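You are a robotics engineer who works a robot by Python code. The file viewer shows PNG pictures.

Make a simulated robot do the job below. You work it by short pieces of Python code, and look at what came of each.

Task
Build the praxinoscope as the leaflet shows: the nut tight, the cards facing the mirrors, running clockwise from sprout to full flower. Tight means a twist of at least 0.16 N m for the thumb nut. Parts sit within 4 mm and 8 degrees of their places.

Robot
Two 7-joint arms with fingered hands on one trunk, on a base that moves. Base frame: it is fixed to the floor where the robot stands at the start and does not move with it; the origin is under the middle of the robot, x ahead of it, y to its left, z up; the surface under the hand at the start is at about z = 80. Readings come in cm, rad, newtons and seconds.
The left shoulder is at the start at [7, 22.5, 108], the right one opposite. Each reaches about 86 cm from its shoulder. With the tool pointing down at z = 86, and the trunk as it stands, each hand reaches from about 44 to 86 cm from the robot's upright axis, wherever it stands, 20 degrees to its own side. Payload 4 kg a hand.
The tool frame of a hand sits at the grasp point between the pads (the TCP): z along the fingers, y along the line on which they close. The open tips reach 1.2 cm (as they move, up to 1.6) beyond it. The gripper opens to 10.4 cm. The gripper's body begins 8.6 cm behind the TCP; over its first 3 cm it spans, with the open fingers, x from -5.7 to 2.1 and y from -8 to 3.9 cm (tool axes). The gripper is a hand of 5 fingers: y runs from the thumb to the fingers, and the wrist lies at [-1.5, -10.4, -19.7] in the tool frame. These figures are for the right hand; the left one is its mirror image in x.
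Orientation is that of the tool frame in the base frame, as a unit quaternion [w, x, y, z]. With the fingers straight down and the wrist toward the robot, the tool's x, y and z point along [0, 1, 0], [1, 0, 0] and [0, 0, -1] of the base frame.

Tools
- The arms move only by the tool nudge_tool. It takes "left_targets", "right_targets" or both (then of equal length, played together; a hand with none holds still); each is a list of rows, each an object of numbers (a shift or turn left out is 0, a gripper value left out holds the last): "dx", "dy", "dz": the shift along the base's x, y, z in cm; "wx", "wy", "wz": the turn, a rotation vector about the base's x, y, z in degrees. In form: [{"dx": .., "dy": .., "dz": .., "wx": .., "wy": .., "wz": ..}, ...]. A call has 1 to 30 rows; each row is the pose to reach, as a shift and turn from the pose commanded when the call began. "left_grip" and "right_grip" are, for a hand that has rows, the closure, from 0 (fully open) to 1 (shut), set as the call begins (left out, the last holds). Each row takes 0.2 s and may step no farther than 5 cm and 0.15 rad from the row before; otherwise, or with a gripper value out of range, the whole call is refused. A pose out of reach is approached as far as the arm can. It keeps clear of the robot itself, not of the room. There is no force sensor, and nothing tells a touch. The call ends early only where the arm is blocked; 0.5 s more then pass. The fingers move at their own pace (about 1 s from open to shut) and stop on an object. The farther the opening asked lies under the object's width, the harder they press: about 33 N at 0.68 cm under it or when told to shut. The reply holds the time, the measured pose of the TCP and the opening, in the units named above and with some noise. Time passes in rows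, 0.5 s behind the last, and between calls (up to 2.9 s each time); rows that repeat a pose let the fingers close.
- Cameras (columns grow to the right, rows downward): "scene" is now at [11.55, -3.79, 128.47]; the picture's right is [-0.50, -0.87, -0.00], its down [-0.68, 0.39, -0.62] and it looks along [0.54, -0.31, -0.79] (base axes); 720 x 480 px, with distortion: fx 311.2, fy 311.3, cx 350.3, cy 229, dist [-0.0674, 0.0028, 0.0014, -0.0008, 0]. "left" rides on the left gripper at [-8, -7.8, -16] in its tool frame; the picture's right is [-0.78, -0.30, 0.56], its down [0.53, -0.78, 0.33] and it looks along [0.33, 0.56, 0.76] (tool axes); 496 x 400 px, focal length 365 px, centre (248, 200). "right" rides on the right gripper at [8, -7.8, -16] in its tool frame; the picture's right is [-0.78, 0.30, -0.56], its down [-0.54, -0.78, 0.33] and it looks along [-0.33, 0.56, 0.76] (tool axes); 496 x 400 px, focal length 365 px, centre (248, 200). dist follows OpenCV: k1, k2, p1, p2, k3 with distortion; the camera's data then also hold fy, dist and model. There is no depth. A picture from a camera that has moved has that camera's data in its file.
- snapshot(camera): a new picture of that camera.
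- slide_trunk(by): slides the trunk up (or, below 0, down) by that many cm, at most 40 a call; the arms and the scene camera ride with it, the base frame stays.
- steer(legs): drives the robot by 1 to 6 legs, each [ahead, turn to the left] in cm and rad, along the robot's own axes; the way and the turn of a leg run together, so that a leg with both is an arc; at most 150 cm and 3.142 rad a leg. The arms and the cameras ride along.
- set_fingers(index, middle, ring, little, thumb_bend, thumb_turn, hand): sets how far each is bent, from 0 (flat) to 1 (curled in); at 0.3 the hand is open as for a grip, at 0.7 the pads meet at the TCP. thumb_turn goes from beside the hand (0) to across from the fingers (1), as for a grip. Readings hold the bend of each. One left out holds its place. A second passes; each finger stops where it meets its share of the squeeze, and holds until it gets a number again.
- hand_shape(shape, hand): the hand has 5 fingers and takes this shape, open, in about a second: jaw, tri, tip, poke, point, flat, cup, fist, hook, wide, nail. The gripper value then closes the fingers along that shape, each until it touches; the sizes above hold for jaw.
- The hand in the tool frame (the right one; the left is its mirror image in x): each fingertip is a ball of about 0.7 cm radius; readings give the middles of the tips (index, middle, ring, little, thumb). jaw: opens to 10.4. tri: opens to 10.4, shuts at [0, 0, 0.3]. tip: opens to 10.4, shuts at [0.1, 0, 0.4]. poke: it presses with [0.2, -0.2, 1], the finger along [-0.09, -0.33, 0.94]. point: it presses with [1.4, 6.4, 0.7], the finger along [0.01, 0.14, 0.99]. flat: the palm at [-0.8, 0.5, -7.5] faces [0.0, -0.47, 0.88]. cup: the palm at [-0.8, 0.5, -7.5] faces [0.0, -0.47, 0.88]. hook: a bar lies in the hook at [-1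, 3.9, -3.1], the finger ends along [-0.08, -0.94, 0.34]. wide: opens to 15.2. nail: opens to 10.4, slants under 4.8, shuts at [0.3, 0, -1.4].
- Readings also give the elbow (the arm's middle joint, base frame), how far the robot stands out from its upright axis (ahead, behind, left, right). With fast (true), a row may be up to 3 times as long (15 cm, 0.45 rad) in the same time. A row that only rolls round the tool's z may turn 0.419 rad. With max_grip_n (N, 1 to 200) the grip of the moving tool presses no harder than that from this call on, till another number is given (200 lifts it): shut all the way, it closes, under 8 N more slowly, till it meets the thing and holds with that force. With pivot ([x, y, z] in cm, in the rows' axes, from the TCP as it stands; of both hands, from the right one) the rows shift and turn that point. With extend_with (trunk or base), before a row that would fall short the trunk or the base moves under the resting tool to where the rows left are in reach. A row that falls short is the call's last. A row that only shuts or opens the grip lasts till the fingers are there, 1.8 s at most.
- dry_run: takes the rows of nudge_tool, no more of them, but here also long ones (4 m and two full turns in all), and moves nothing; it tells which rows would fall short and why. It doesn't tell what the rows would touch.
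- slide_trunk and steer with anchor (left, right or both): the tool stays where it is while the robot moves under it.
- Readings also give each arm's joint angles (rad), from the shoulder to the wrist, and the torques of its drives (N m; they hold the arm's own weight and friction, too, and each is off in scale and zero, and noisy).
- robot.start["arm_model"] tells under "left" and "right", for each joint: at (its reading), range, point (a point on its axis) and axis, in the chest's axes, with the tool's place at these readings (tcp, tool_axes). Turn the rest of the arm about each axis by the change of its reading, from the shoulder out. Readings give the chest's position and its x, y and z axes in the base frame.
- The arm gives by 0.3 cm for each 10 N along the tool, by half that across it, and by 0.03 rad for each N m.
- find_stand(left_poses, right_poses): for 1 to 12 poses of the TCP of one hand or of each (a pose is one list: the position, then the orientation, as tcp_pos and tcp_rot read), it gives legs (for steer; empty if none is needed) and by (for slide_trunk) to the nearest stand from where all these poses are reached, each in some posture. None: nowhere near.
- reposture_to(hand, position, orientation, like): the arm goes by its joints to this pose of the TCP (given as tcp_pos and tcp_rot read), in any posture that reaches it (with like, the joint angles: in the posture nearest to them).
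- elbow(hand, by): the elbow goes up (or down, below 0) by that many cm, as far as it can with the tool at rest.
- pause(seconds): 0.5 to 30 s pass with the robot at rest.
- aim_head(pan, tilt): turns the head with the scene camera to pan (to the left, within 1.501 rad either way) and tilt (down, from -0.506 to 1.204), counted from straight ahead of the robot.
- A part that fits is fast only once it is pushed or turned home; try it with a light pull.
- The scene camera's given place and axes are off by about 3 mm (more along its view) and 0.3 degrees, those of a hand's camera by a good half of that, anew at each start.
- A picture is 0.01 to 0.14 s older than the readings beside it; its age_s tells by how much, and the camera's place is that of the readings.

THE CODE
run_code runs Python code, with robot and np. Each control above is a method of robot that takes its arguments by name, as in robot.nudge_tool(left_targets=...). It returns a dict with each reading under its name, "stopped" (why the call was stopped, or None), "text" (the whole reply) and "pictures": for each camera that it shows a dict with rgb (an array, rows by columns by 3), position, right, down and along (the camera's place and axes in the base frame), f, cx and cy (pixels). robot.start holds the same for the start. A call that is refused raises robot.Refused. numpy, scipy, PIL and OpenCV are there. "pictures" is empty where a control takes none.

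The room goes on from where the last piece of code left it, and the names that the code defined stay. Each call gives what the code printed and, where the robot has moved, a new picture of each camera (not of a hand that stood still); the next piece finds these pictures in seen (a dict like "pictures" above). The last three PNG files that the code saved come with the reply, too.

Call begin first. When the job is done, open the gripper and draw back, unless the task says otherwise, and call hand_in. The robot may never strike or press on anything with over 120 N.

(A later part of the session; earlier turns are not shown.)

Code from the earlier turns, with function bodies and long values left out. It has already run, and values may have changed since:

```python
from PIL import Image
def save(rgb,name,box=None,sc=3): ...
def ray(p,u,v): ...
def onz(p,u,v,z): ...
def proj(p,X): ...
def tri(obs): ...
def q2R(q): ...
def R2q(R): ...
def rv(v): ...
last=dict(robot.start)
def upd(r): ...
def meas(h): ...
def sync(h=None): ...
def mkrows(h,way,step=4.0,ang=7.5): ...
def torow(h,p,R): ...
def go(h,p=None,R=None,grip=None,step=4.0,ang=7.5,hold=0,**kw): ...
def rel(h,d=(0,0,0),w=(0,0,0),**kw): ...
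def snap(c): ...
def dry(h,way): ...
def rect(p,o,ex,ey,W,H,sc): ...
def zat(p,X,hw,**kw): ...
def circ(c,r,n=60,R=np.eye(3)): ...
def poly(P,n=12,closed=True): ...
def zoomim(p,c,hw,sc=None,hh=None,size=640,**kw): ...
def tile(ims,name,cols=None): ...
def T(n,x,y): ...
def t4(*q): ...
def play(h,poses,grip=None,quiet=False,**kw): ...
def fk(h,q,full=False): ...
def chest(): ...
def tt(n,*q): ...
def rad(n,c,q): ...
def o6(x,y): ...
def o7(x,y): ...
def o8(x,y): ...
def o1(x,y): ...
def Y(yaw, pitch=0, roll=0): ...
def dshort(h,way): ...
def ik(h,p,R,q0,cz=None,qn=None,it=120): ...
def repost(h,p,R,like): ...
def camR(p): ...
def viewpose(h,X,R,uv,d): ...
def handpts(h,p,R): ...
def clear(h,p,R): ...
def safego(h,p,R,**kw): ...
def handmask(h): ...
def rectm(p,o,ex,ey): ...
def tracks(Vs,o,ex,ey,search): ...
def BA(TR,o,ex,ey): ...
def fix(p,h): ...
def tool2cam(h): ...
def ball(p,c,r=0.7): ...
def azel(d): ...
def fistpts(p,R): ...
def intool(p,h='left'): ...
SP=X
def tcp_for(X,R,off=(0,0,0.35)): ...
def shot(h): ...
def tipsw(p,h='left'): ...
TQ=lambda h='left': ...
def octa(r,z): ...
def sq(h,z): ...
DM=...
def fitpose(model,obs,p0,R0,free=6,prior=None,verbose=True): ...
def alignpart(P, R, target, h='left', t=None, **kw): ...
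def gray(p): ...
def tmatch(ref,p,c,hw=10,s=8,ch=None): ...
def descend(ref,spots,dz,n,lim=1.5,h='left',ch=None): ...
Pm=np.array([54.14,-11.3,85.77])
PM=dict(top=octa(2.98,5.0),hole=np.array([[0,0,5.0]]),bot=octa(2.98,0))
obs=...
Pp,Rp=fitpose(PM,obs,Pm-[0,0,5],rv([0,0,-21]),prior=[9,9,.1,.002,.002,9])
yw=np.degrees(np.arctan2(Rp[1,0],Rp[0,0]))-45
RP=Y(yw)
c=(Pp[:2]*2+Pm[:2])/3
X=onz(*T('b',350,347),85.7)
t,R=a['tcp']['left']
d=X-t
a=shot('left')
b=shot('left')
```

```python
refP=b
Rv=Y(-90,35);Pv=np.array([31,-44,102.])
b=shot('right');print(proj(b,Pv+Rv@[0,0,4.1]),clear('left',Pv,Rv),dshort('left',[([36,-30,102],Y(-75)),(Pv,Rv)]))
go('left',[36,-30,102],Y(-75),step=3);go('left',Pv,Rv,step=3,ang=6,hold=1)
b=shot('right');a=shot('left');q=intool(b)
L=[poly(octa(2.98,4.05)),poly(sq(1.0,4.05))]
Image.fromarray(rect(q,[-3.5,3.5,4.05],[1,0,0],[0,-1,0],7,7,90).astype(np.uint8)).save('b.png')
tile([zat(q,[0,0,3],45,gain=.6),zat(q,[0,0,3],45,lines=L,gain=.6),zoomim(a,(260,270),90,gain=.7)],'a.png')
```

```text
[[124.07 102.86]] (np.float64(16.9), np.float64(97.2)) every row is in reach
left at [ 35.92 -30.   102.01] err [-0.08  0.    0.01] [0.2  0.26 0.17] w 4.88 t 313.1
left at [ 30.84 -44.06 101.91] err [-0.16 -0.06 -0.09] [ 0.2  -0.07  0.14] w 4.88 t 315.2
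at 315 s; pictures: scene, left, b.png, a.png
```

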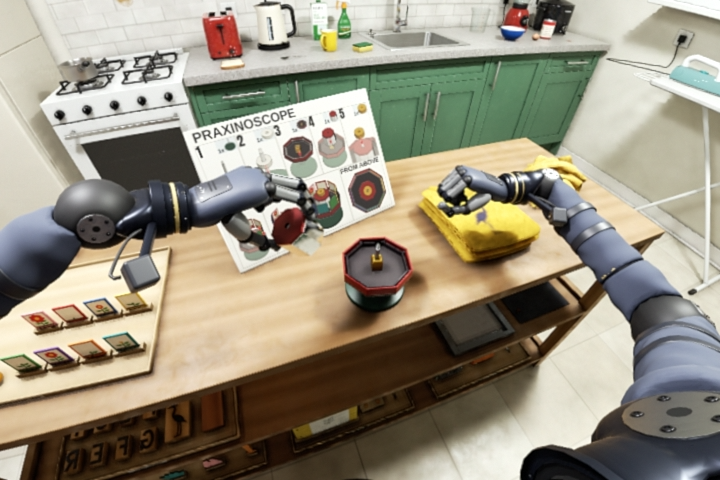

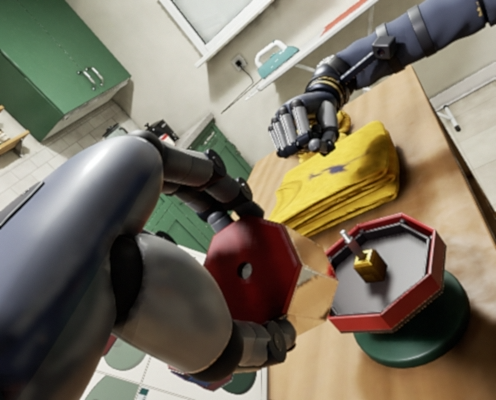

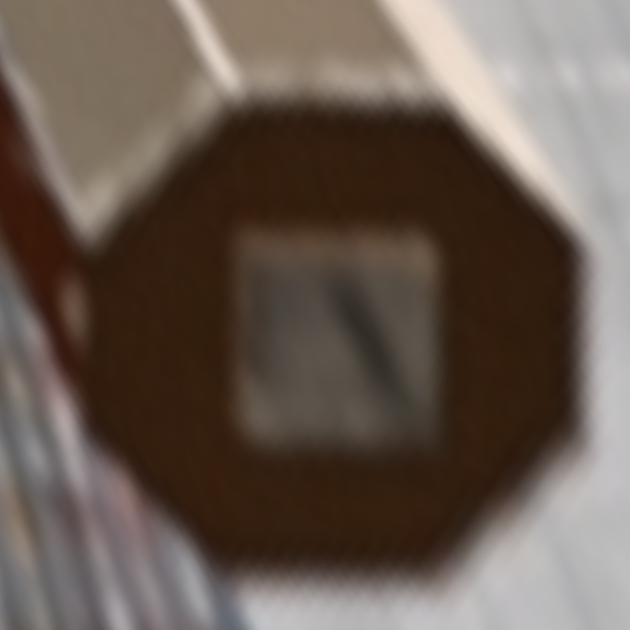

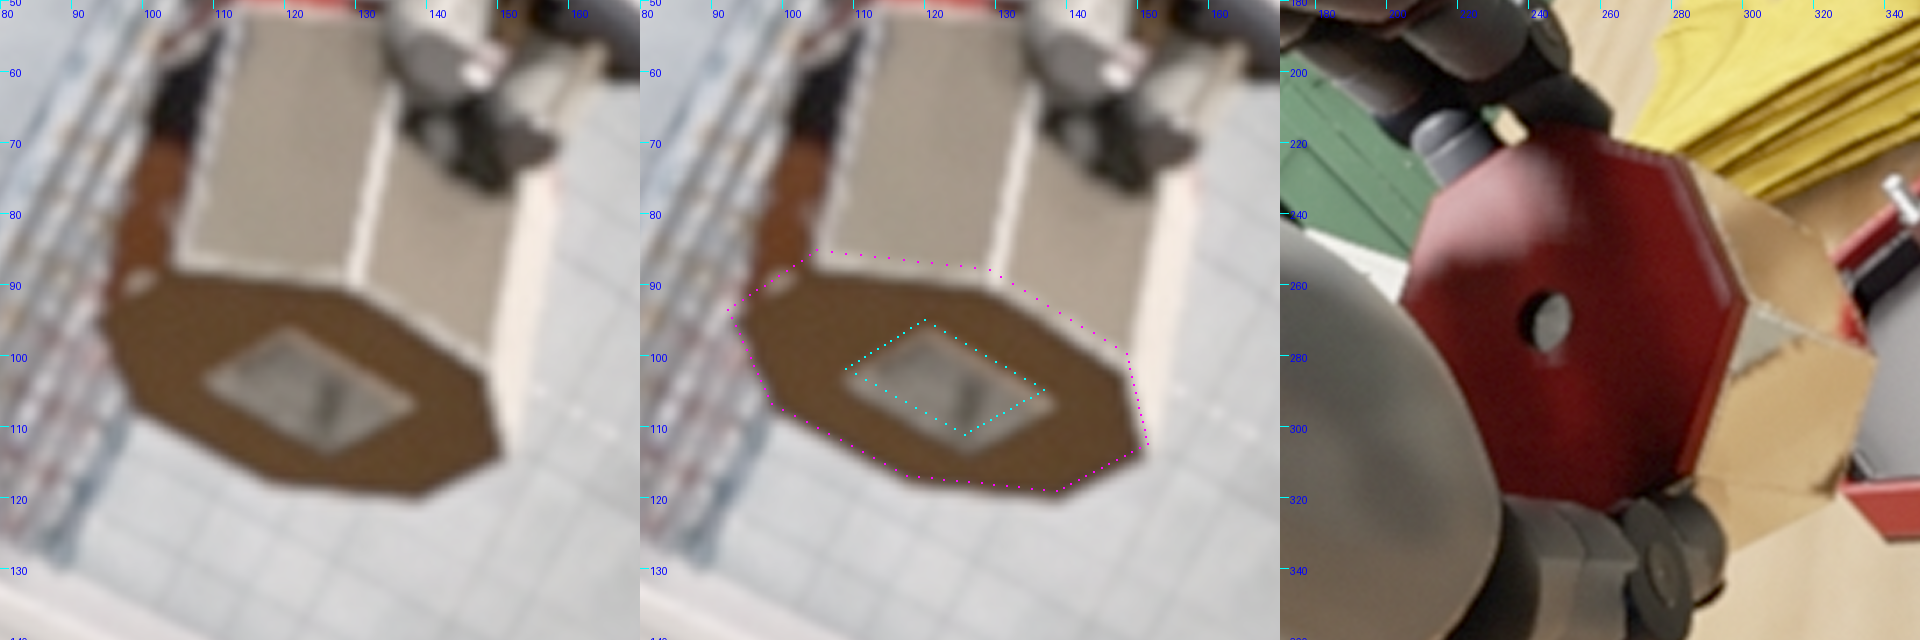

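```python
go('left',[30.5,-48,101],Y(-26.6),step=2,ang=6)
go('left',[29.2,-58.45,99],Y(-26.6),step=2)
go('left',[29.2,-58.45,97.2],Y(-26.6),step=1,hold=2);a=shot('left');b=shot('right');print(a['tips']['left'])
tile([zoomim(a,(300,285),115,size=950,gain=.7),zoomim(b,(125,200),95,size=950)],'a.png')
```

```text
left at [ 30.48 -48.03 101.  ] err [-0.02 -0.03  0.  ] [-0.08  0.35  0.2 ] w 4.89 t 318.0
left at [ 29.19 -58.58  98.92] err [-0.01 -0.13 -0.08] [-0.02  0.26  0.1 ] w 4.89 t 319.7
left at [ 29.22 -58.57  97.14] err [ 0.02 -0.12 -0.06] [-0.02  0.26 -0.06] w 4.89 t 320.9
[[-0.93  3.05  0.38]
 [ 0.88  3.05  0.43]
 [ 2.5  -0.35 -6.53]
 [ 3.68 -0.65 -7.15]
 [-0.04 -3.49  0.31]]
at 321 s; pictures: scene, left, a.png
```

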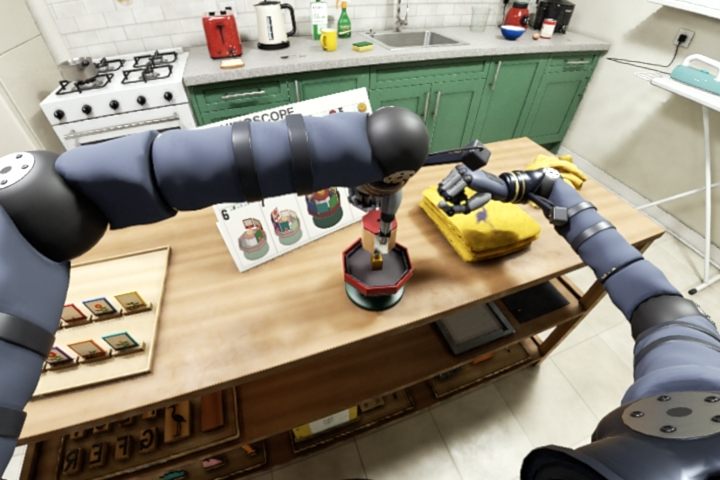

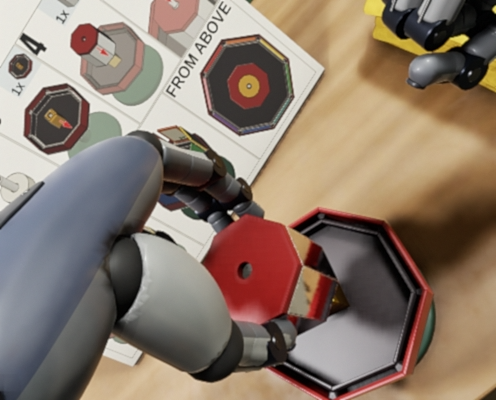

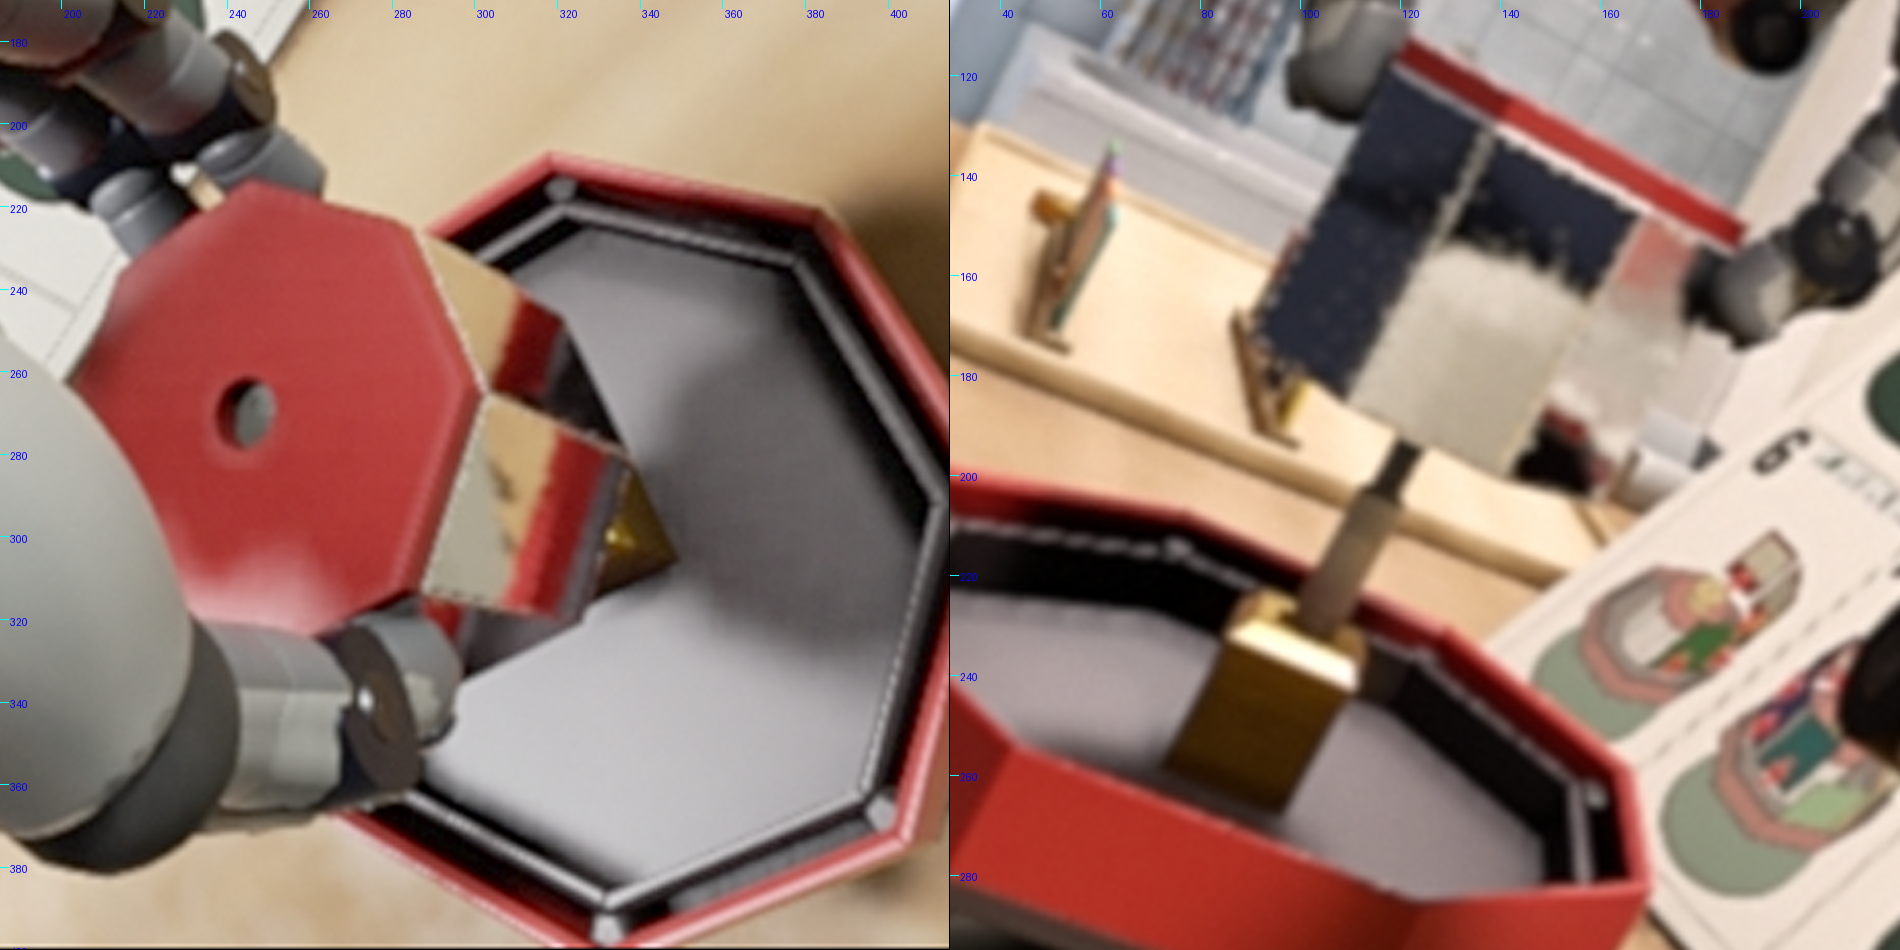

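```python
obs=[('top',T('a',*q)) for q in((248,179),(407,225),(478,391),(409,583),(124,268),(70,383),(1409,38),(1512,94),(1746,226))]+[('hole',T('a',246,413))]+[('bot',T('a',*q)) for q in((565,319),(636,465),(584,617),(1247,345),(1348,405),(1503,478))]
Pp,Rp=fitpose(PM,obs,np.array([29.05,-58.5,93.1]),rv([0,0,-26.6]))
obs=[('top',T('a',*q)) for q in((551,152),(822,208),(908,845),(1451,627),(1634,771),(1652,886),(1420,903),(1013,746))]+[('post',T('a',*q)) for q in((561,188),(881,812),(607,930),(1596,794))]+[('hubfoot',T('a',*q)) for q in((679,560),(1163,768),(1287,816))]
Pd,Rd=fitpose(DM,obs,np.array([29.05,-58.5,86.1]),rv([0,0,-27]))
```

```text
pos [ 29.13 -58.52  92.9 ] axis tilt(deg toward x,y) [-0.76 -0.2 ] yaw -27.2 res [ 2.4  1.5  0.7  1.6  0.3 11.7  0.4  0.3  1.1  1.2  1.   1.4  1.4  0.6  1.8  1.7]
pos [ 29.06 -58.47  86.1 ] axis tilt(deg toward x,y) [-0.01 -0.04] yaw -26.5 res [0.6 0.2 0.9 0.6 0.5 0.9 0.5 0.9 0.7 1.6 0.7 0.1 0.1 0.4 0.6]
at 321 s; pictures: none, as the robot has not moved
```

```python
alignpart(Pp,Rp,[29.06,-58.47,92.5],t=a['tcp']['left'][0],quiet=True);rel('left',w=(0,0,0.6),quiet=True)
rel('left',(0,0,-2.9),step=0.7,hold=1);refP=shot('left');b0=shot('right')
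spots=[(245,270),(298,264),(284,312)]
p=descend(refP,spots,0.4,8,lim=2.0)
b=shot('right')
tile([zoomim(b0,(110,225),85,size=640),zoomim(p,(280,280),115,size=640,gain=.7),zoomim(b,(110,225),85,size=640)],'a.png')
```

```text
left at [ 29.15 -58.35  93.81] err [-0.03  0.03 -0.08] [ 0.05  0.36 -0.09] w 4.89 t 323.8
[ 29.05 -58.55  93.43] [-0.13 -0.17 -0.06] [14.77  2.85  8.12 -0.09 -0.89  0.05  0.16] [([-0.0, -0.1], 0.99), ([0.0, -0.0], 1.0), ([-0.2, -0.0], 0.94)]
[ 29.16 -58.35  92.99] [-0.02  0.03 -0.1 ] [14.2   2.95  7.35  0.   -0.88  0.15  0.08] [([-0.1, -0.1], 0.99), ([0.0, 0.0], 0.98), ([-0.3, -0.1], 0.9)]
[ 29.09 -58.52  92.72] [-0.09 -0.14  0.03] [14.83  2.06  8.11  0.14 -0.68  0.04  0.14] [([-0.2, -0.3], 0.97), ([-0.3, -0.3], 0.92), ([-0.0, -0.5], 0.85)]
[ 29.06 -58.47  92.35] [-0.12 -0.09  0.06] [14.07  1.32  7.76  0.7  -0.57 -0.06  0.08] [([-0.4, -0.4], 0.9), ([-0.3, -0.1], 0.92), ([-0.2, -0.6], 0.87)]
[ 29.19 -58.5   91.93] [ 0.01 -0.12  0.04] [13.52  1.92  7.36  1.26 -0.57  0.14  0.14] [([0.0, -0.3], 0.66), ([-0.2, -0.3], 0.91), ([-0.4, -0.4], 0.82)]
[ 29.05 -58.49  91.52] [-0.13 -0.11  0.03] [13.38  1.15  7.11  1.21 -0.35  0.02  0.11] [([-0.3, -0.4], 0.66), ([-0.3, -0.8], 0.88), ([-0.5, -0.1], 0.74)]
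[ 29.03 -58.55  91.14] [-0.15 -0.17  0.05] [13.55  1.    7.    0.57 -0.41 -0.01  0.06] [([-2.9, -4.5], 0.34), ([-0.2, -1.0], 0.88), ([-0.4, -0.5], 0.73)]
contact
at 330 s; pictures: scene, left, a.png
```

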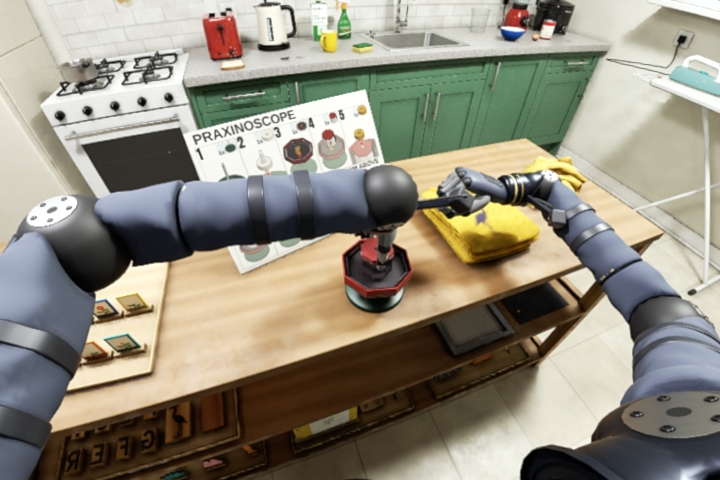

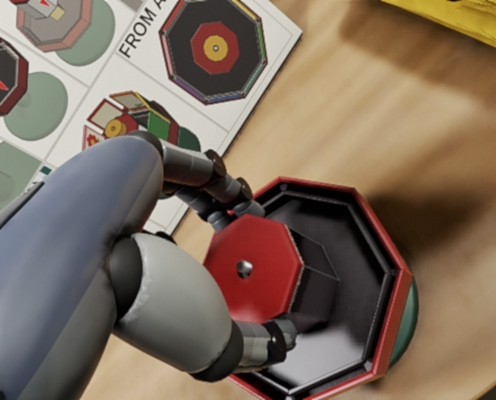

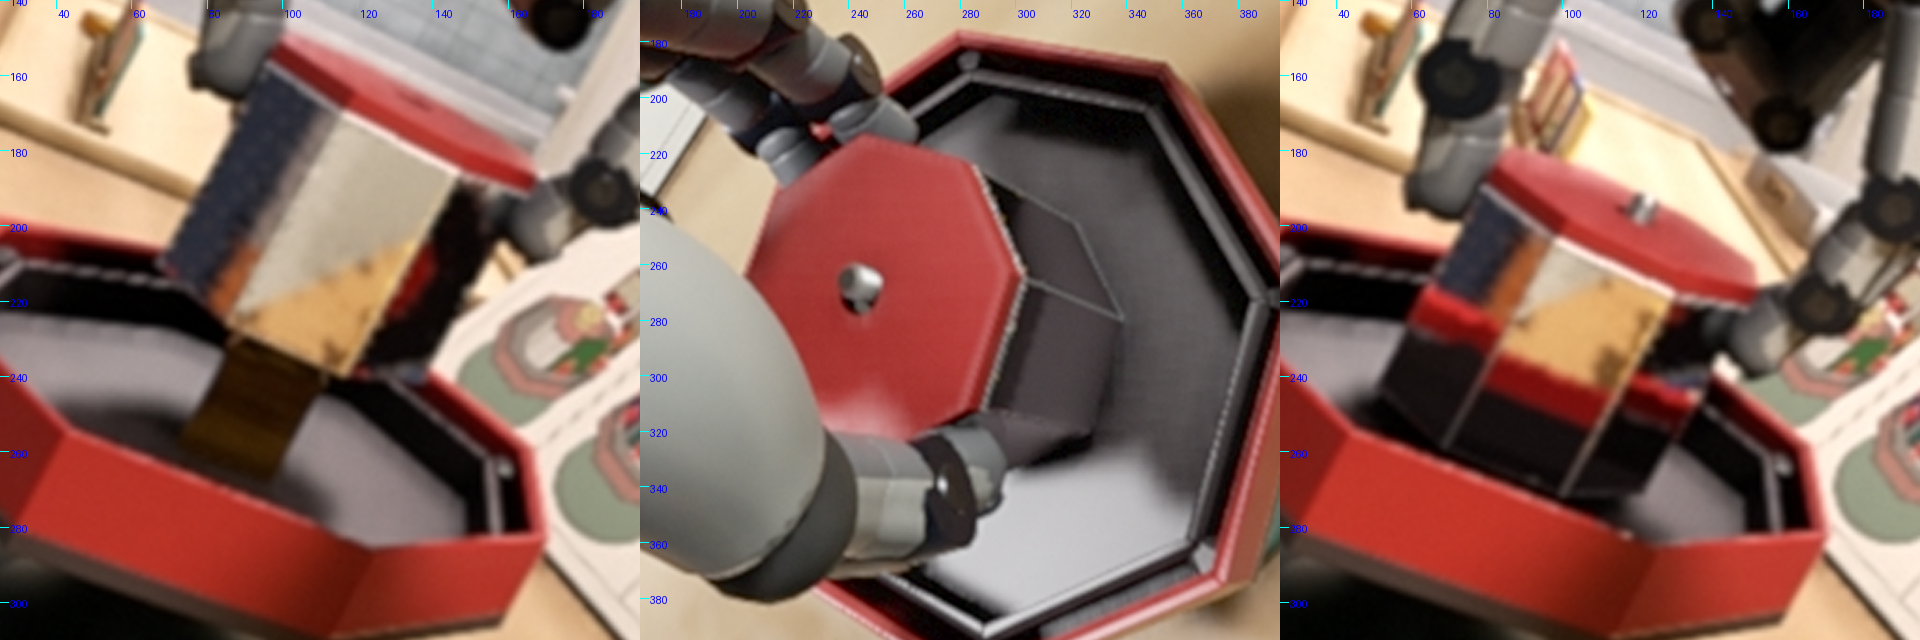

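```python
p=descend(refP,spots[1:],0.28,2,lim=2.5)
b0=shot('right')
rel('left',grip=0.32,hold=2)
rel('left',(0,0,7),step=1.5,hold=1);a=shot('left');b=shot('right')
tile([zoomim(b0,(110,225),85,size=640),zoomim(b,(110,225),85,size=640),zat(a,[29,-58.5,90],100,size=640,gain=.7)],'a.png')
tile([zat(b,SP-[0,0,.5],25,size=640,pts=[SP]),zat(a,SP-[0,0,.5],25,size=640,pts=[SP])],'b.png')
```

```text
[ 29.23 -58.34  91.18] [0.05 0.04 0.37] [11.31  2.08  4.78  1.47  0.18 -0.36 -0.05] [([-0.4, -1.8], 0.85), ([-0.5, -1.2], 0.77)]
contact
left at [ 29.04 -58.44  90.84] err [-0.14 -0.06  0.03] [-0.15  0.24 -0.15] w 7.19 t 332.2
left at [ 29.06 -58.33  98.04] err [-0.12  0.05  0.23] [-0.15  0.24 -0.15] w 7.19 t 333.6
at 334 s; pictures: scene, left, a.png, b.png
```

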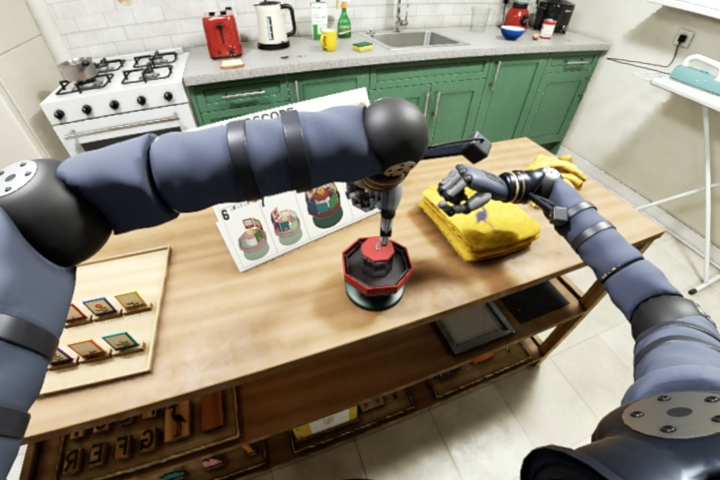

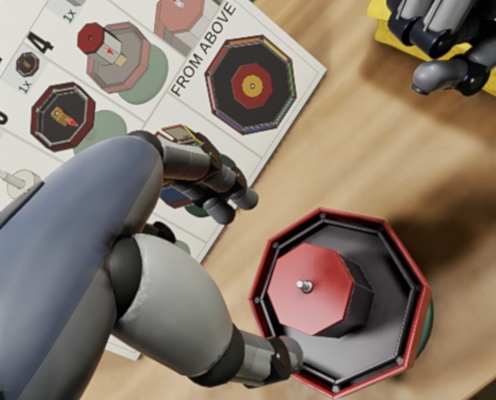

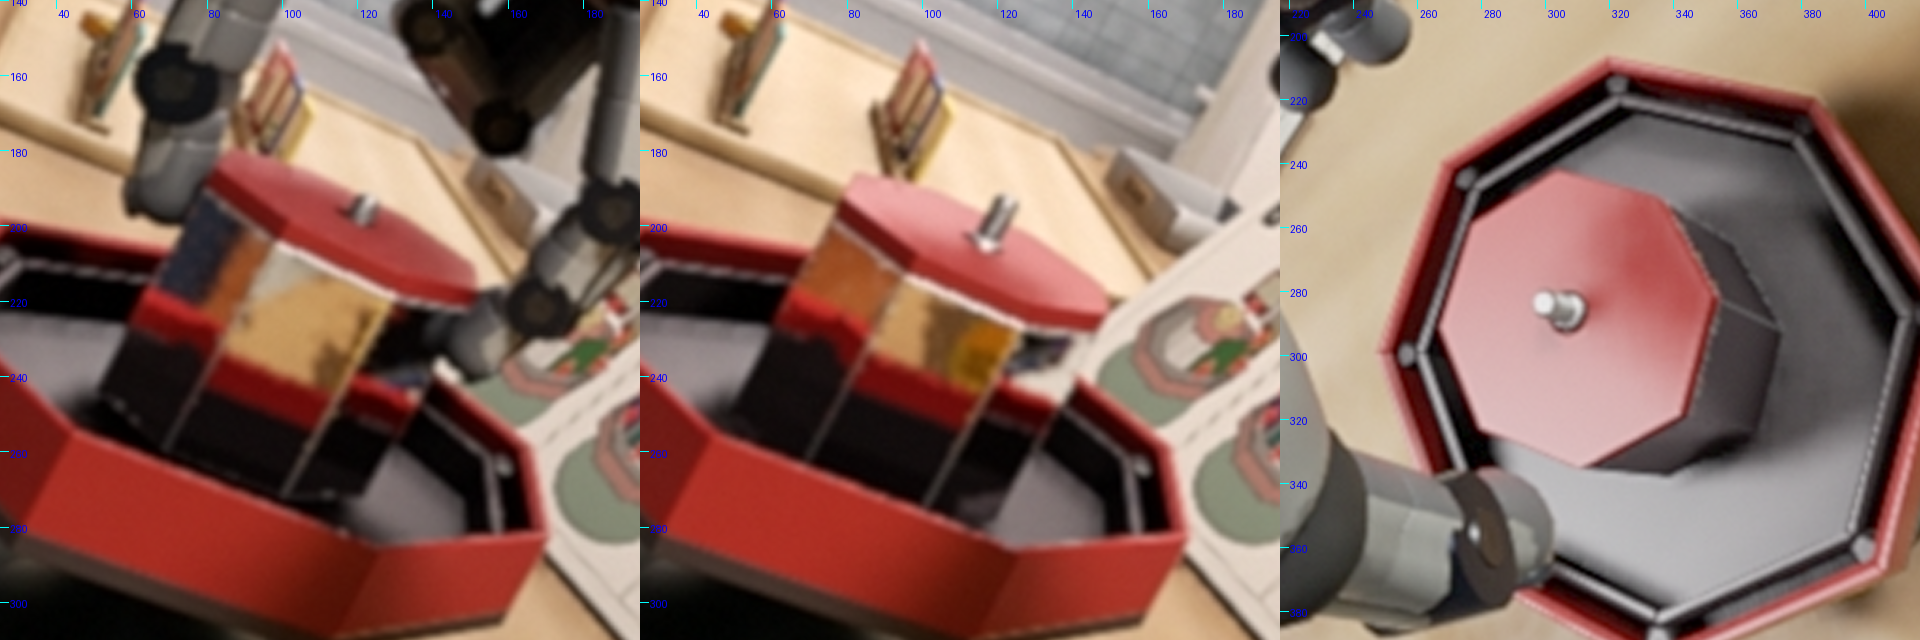

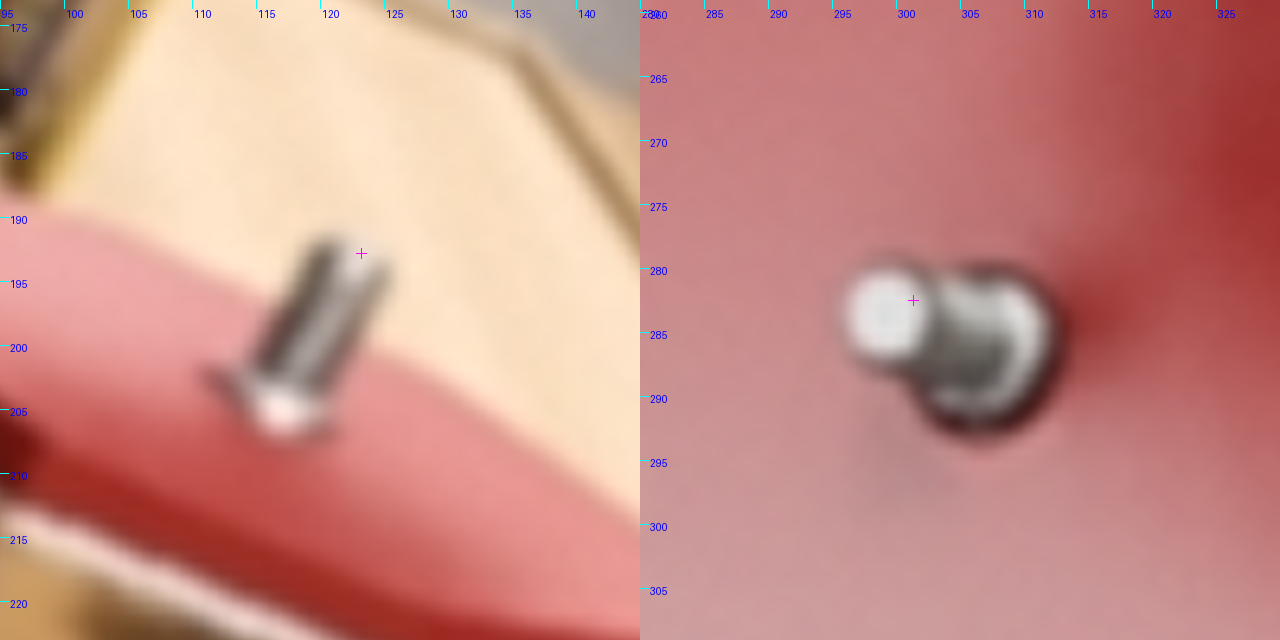

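```python
print('tip',*tt('b',(356,253),(887,313)));print('hole',*tt('b',(270,405),(982,351)))
obs=[('top',T('a',*q)) for q in((1559,169),(1657,196),(1716,294),(1682,415),(1579,466),(1479,429),(1440,328),(1471,222),(853,173),(836,202),(915,259),(1030,305),(1108,302))]+[('bot',T('a',*q)) for q in((1735,243),(1781,332),(1753,430),(1670,475))]
Pp,Rp=fitpose(PM,obs,np.array([29.05,-58.5,86.4]),rv([0,0,-26.6]))
go('left',[32,-40,101],Y(-20),grip=0.57);go('left',[42,3,95],Y(-15));
N=np.array([44.85,9.5,82.1]);NV=[]
for p,R in[([42,10,88],Y(-15,15)),([45,9,88],Y(20)),([44.85,9.5,86],Y(-15))]:
    go('left',p,R,step=2,hold=1);NV.append(shot('left'))
tile([zat(p,N,40,pts=[N],gain=.8) for p in NV],'a.png')
```

```text
tip [ 29.11 -58.37  92.42] [0.02, 0.02]
hole [ 29.09 -58.36  91.34] [0.01, 0.01]
pos [ 29.14 -58.34  86.35] axis tilt(deg toward x,y) [-1.44 -0.56] yaw -24.1 res [1.3 0.8 1.3 0.2 1.1 1.7 1.1 1.7 0.8 1.7 1.1 0.7 2.6 1.9 0.8 0.2 1.1]
left at [ 32.12 -40.17 101.01] err [ 0.12 -0.17  0.01] [ 0.   -0.   -0.11] w 4.47 t 335.7
left at [41.97  3.05 95.05] err [-0.03  0.05  0.05] [-0.07  0.09  0.05] w 4.47 t 339.1
left at [41.97 10.   87.91] err [-0.03  0.   -0.09] [-0.06  0.01 -0.09] w 4.47 t 340.5
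left at [45.1   8.94 88.04] err [ 0.1  -0.06  0.04] [-0.28  0.2   0.46] w 4.47 t 342.1
left at [44.91  9.63 85.96] err [ 0.06  0.13 -0.04] [-0.14  0.18  0.21] w 4.47 t 343.4
at 343 s; pictures: scene, left, a.png
```

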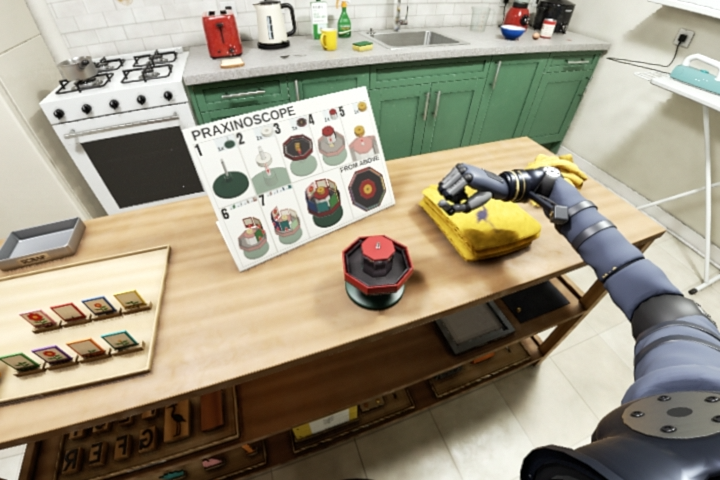

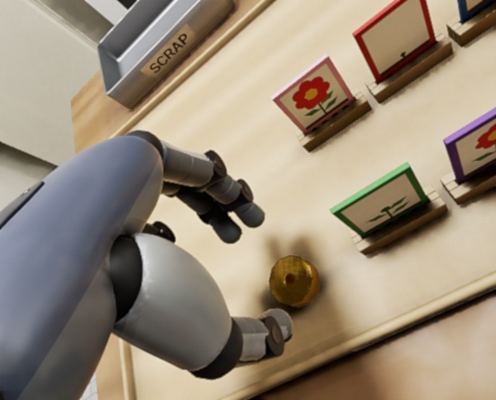

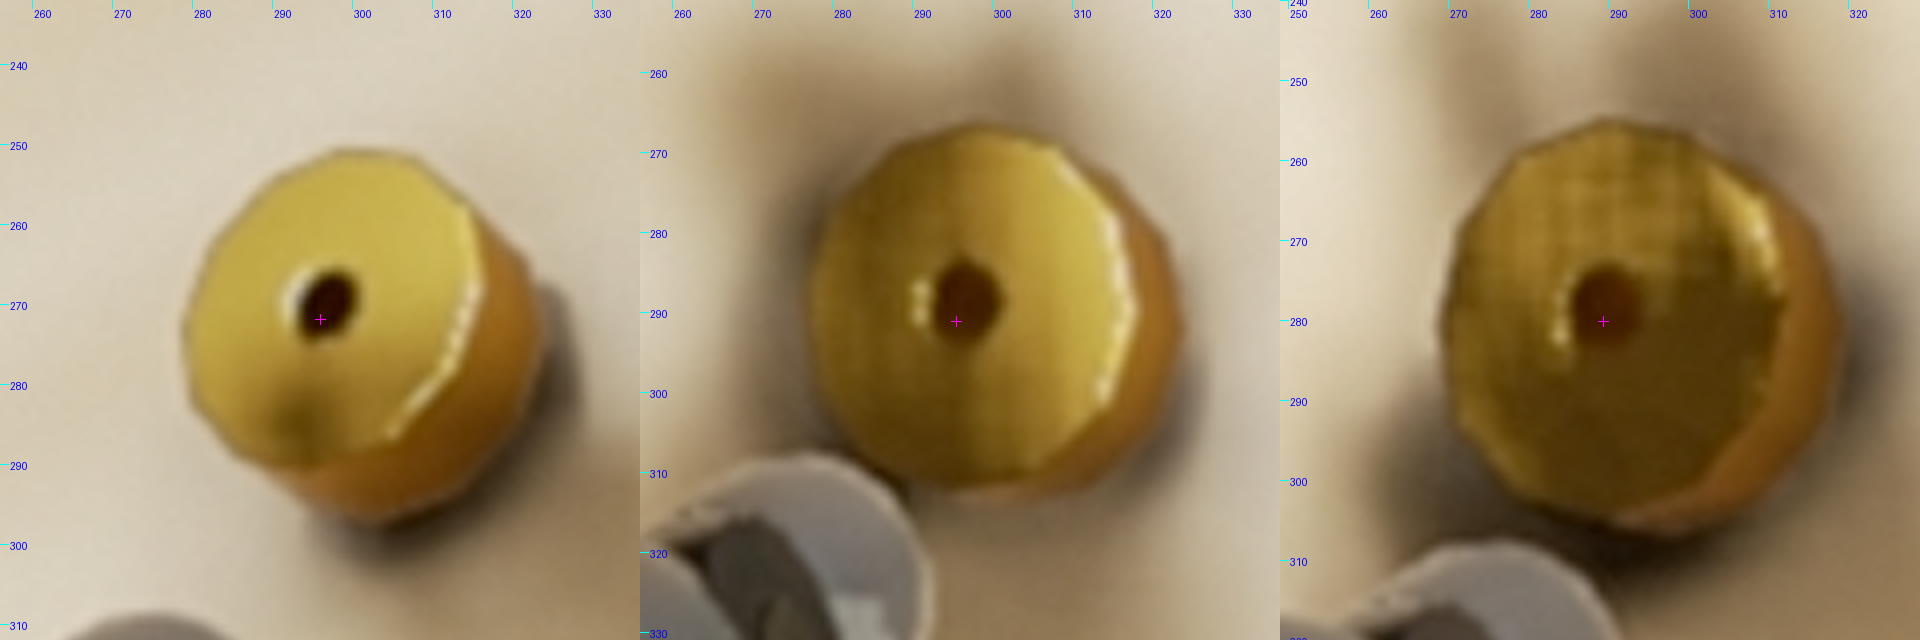

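```python
X,e=tt('a',(323,306),(961,304),(1603,306));print(X,e)
N=onz(*T('a',1603,306),82.05)*0.5+X*0.5;print(N)
go('left',[N[0],N[1],82.0],Y(-15),step=1,hold=1);a=shot('left');print(tipsw(a),TQ())
tile([zat(a,N,45,lines=[circ(N,1.45),circ(N-[0,0,1.25],1.45)],gain=.7)],'a.png')
```

```text
[44.98  9.44 82.06] [0.02, 0.03, 0.01]
[44.98  9.44 82.06]
left at [45.09  9.48 81.94] err [ 0.11  0.04 -0.06] [-0.14  0.18  0.3 ] w 4.47 t 344.7
[[47.65  7.88 81.53]
 [48.11  9.56 81.56]
 [44.95 12.11 87.46]
 [45.1  13.18 88.1 ]
 [42.16 10.19 81.68]] [ 5.6   4.63  7.68  0.6  -0.27  0.78  0.15]
at 345 s; pictures: scene, left, a.png
```

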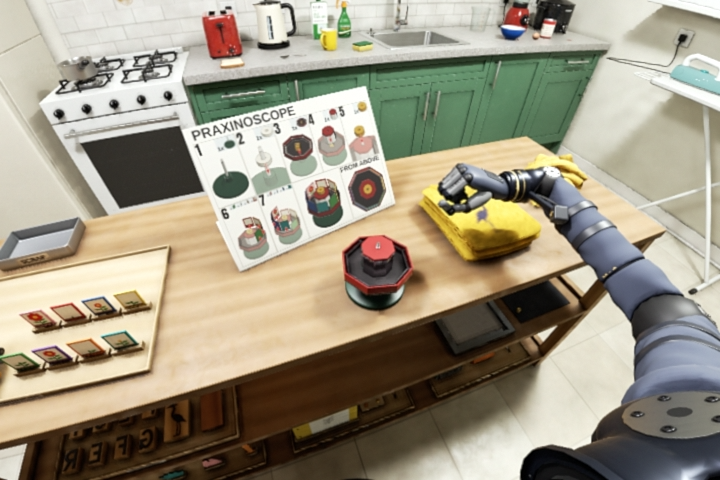

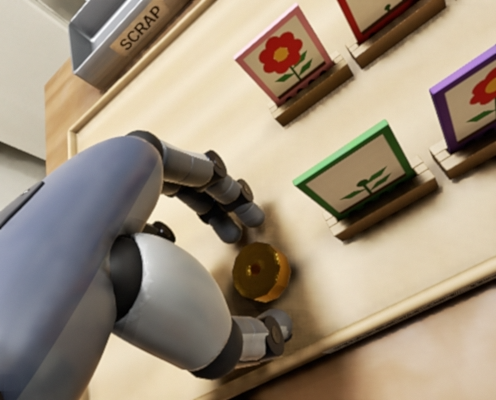

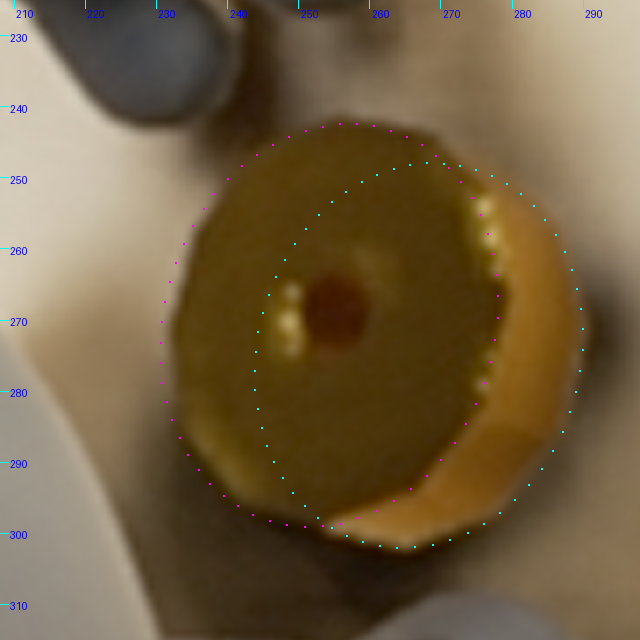

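```python
rel('left',(-0.05,-0.05,0),hold=1,quiet=True)
rel('left',grip=1.0,max_grip_n=10,hold=4);print(TQ(),last['left_fingertips']);a0=shot('left')
rel('left',(0,0,2),step=0.6);rel('left',(0,0,11),step=2.5)
go('left',[33,-35,98],Y(-15),step=3)
go('left',[29.2,-58.4,97],Y(-15),step=2.5)
go('left',[29.2,-58.4,96.3],Y(-15),step=1,hold=2);a=shot('left');b=shot('right');print(a['tips']['left'])
tile([zoomim(a0,(270,275),45,gain=.7),zoomim(a,(270,275),45,gain=.7,pts=[SP]),zat(b,SP+[0,0,1.5],45,pts=[SP])],'a.png')
```

```text
left at [44.84  9.49 81.94] err [-0.09  0.1  -0.06] [-0.14  0.18  0.3 ] w 2.21 t 347.7
[ 5.55  4.64  8.17  0.77 -0.13  0.73  0.06] [[-0.95, 1.68, 0.22], [0.84, 1.53, 0.41], [2.46, -0.59, -6.55], [3.63, -0.6, -7.0], [0.04, -2.07, 0.36]]
left at [44.79  9.5  83.96] err [-0.14  0.11 -0.04] [-0.07  0.09  0.3 ] w 2.32 t 348.9
left at [44.76  9.37 95.13] err [-0.17 -0.02  0.13] [-0.07  0.09  0.3 ] w 2.27 t 350.4
left at [ 32.77 -35.14  97.81] err [-0.23 -0.14 -0.19] [0.02 0.16 0.46] w 2.01 t 354.1
left at [ 29.14 -58.45  97.07] err [-0.06 -0.05  0.07] [0.02 0.16 0.3 ] w 1.87 t 356.7
left at [ 29.01 -58.41  96.36] err [-0.19 -0.01  0.06] [-0.07  0.09  0.3 ] w 1.87 t 357.5
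[[-0.95  1.68  0.36]
 [ 0.9   1.45  0.34]
 [ 2.5  -0.38 -6.56]
 [ 3.58 -0.46 -7.17]
 [-0.05 -2.09  0.35]]
at 358 s; pictures: scene, left, a.png
```

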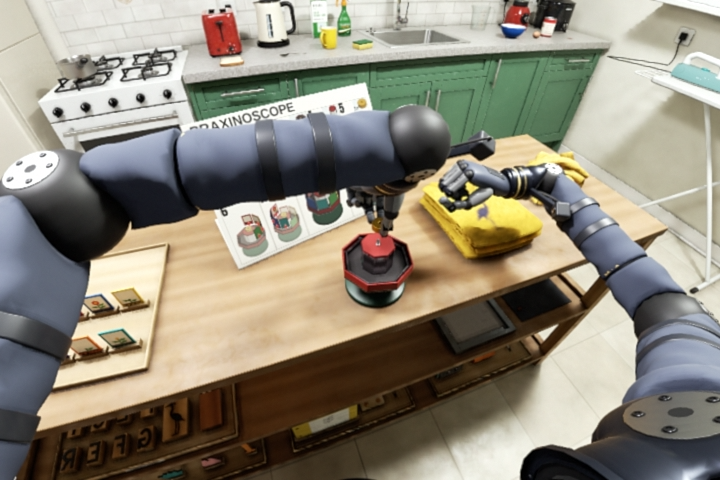

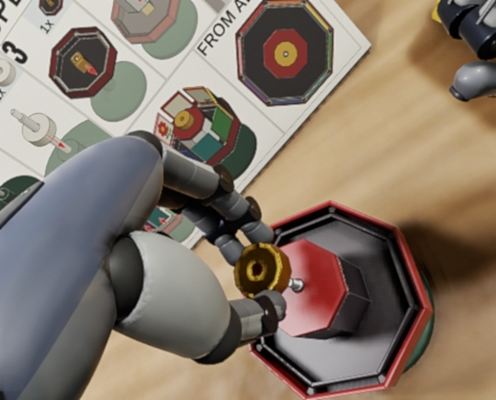

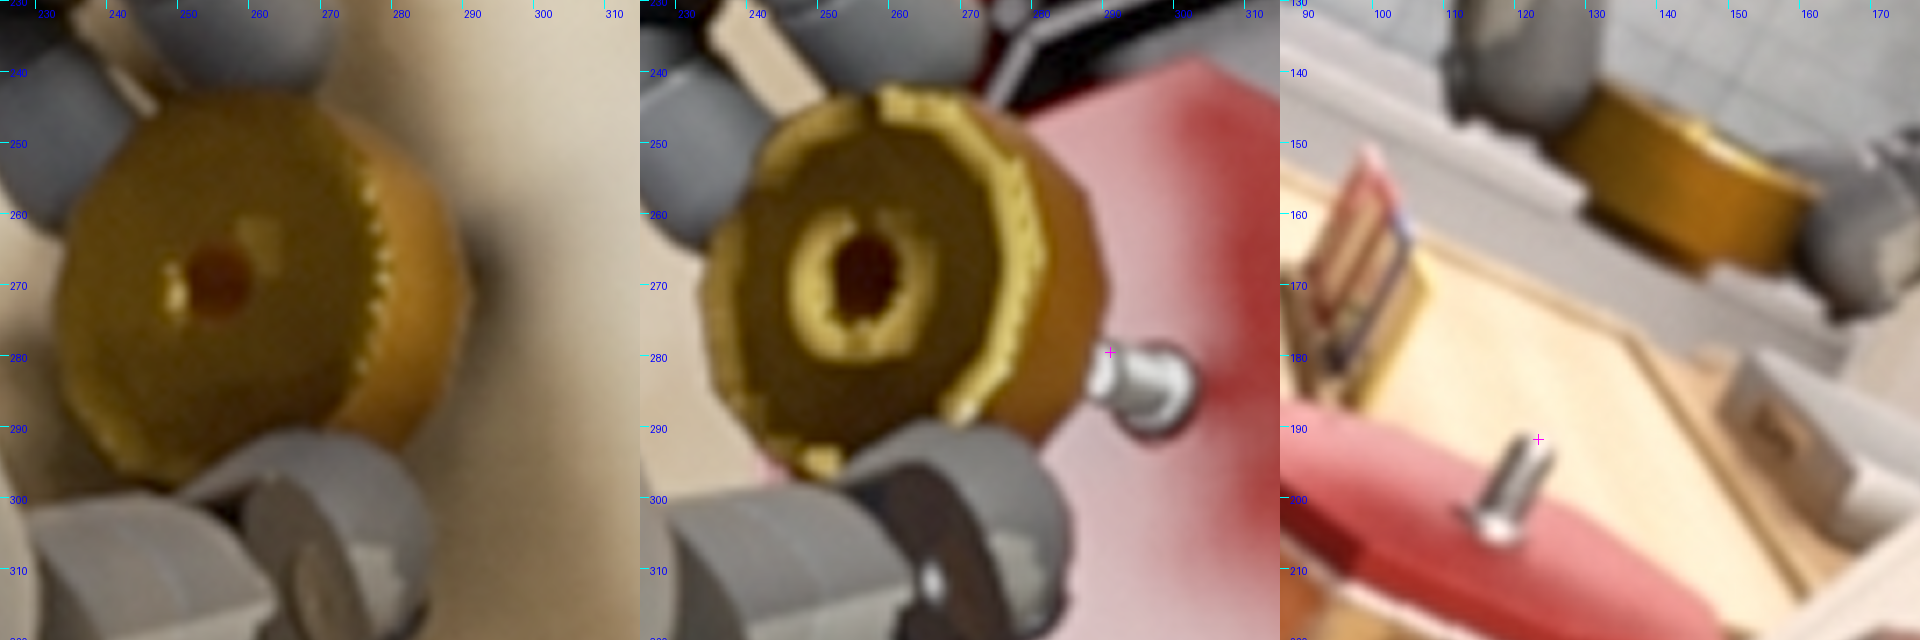

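```python
X,e=tt('a',(1100,372),(1532,447));print('tip',X,e)
Xh,e=tt('a',(1153,388),(1494,523));print('hole',Xh,e)
Xn,e=tt('a',(863,284),(1709,138));t,R=a['tcp']['left'];print('nut',Xn,e,R.T@(Xn-t))
S=(X+Xh)/2
rel('left',(S[0]-Xn[0],S[1]-Xn[1],-2.35),step=0.8,hold=2);a=shot('left');b=shot('right')
tile([zoomim(a,(275,275),60,gain=.7,size=800),zat(b,SP,35,size=800)],'a.png')
```

```text
tip [ 29.09 -58.31  92.3 ] [0.04, 0.04]
hole [ 29.1  -58.33  91.35] [0.05, 0.05]
nut [ 29.08 -58.43  96.22] [0.09, 0.09] [-0.08  0.06  0.13]
left at [ 29.15 -58.37  93.92] err [-0.07 -0.08 -0.03] [-0.14  0.18  0.3 ] w 1.87 t 358.8
at 359 s; pictures: scene, left, a.png
```

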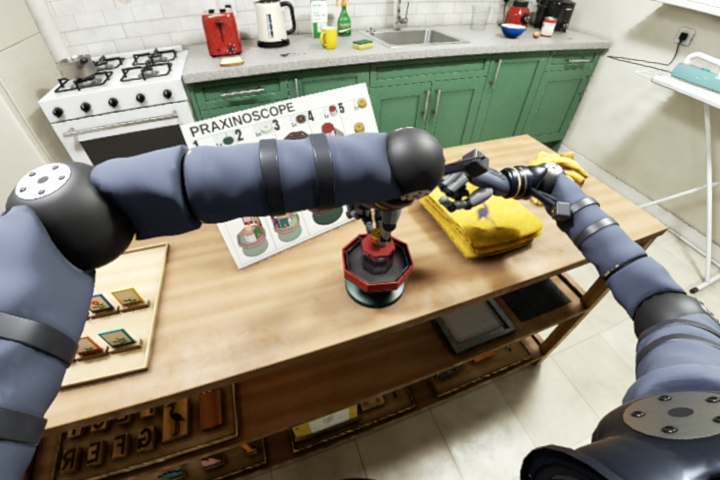

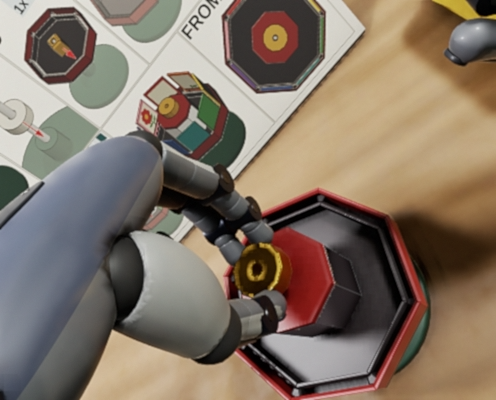

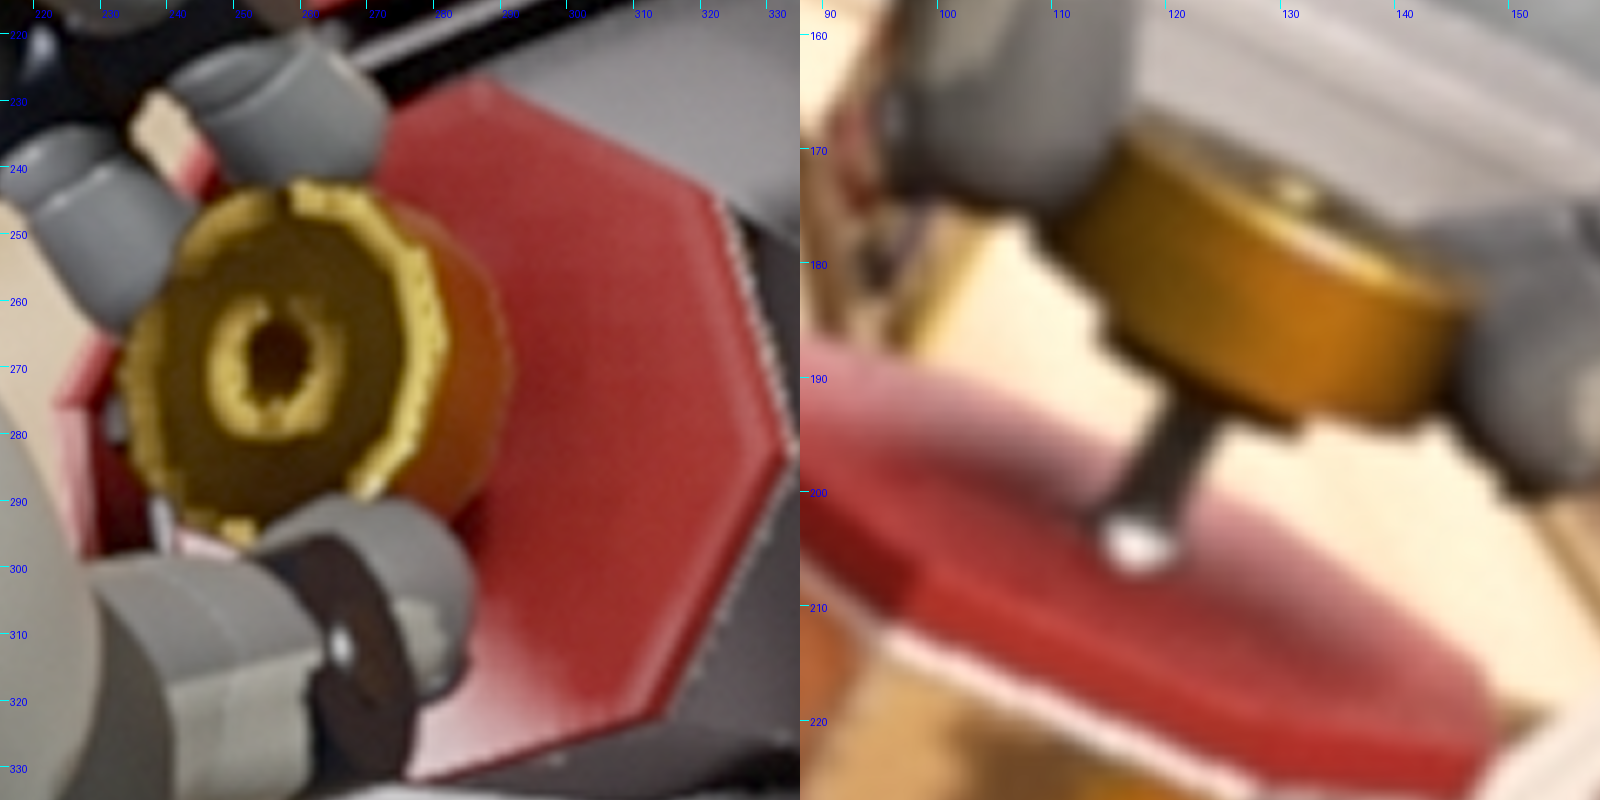

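```python
PM['top']=octa(2.95,5.0)
obs=[('top',T('a',*q)) for q in((484,79),(717,194),(788,445),(655,716),(412,778),(55,403))]+[('hole',T('a',1137,541))]
Pp,Rp=fitpose(PM,obs,np.array([29.1,-58.35,86.35]),rv([0,0,-24]),prior=[9,9,9,.001,.001,9])
Xn,e=tt('a',(275,362),(1296,196));t,R=a['tcp']['left'];print('nut',Xn,e,R.T@(Xn-t))
L=[circ(Xn,1.42),circ(Xn-[0,0,1.2],1.42),circ(Xn,.3,20),poly([[*Pp[:2],91.35],[*Pp[:2],94]],30)]
tile([zoomim(a,(265,275),40,gain=.7,size=800,lines=L),zat(b,SP+[0,0,.5],25,size=800,lines=L)],'b.png')
```

```text
pos [ 28.94 -58.64  86.41] axis tilt(deg toward x,y) [-0. -0.] yaw -23.4 res [ 1.5  2.6  0.7  0.9  1.3 17.5  1.5]
nut [ 28.98 -58.53  94.01] [0.04, 0.04] [-0.17 -0.13 -0.05]
at 359 s; pictures: b.png
```

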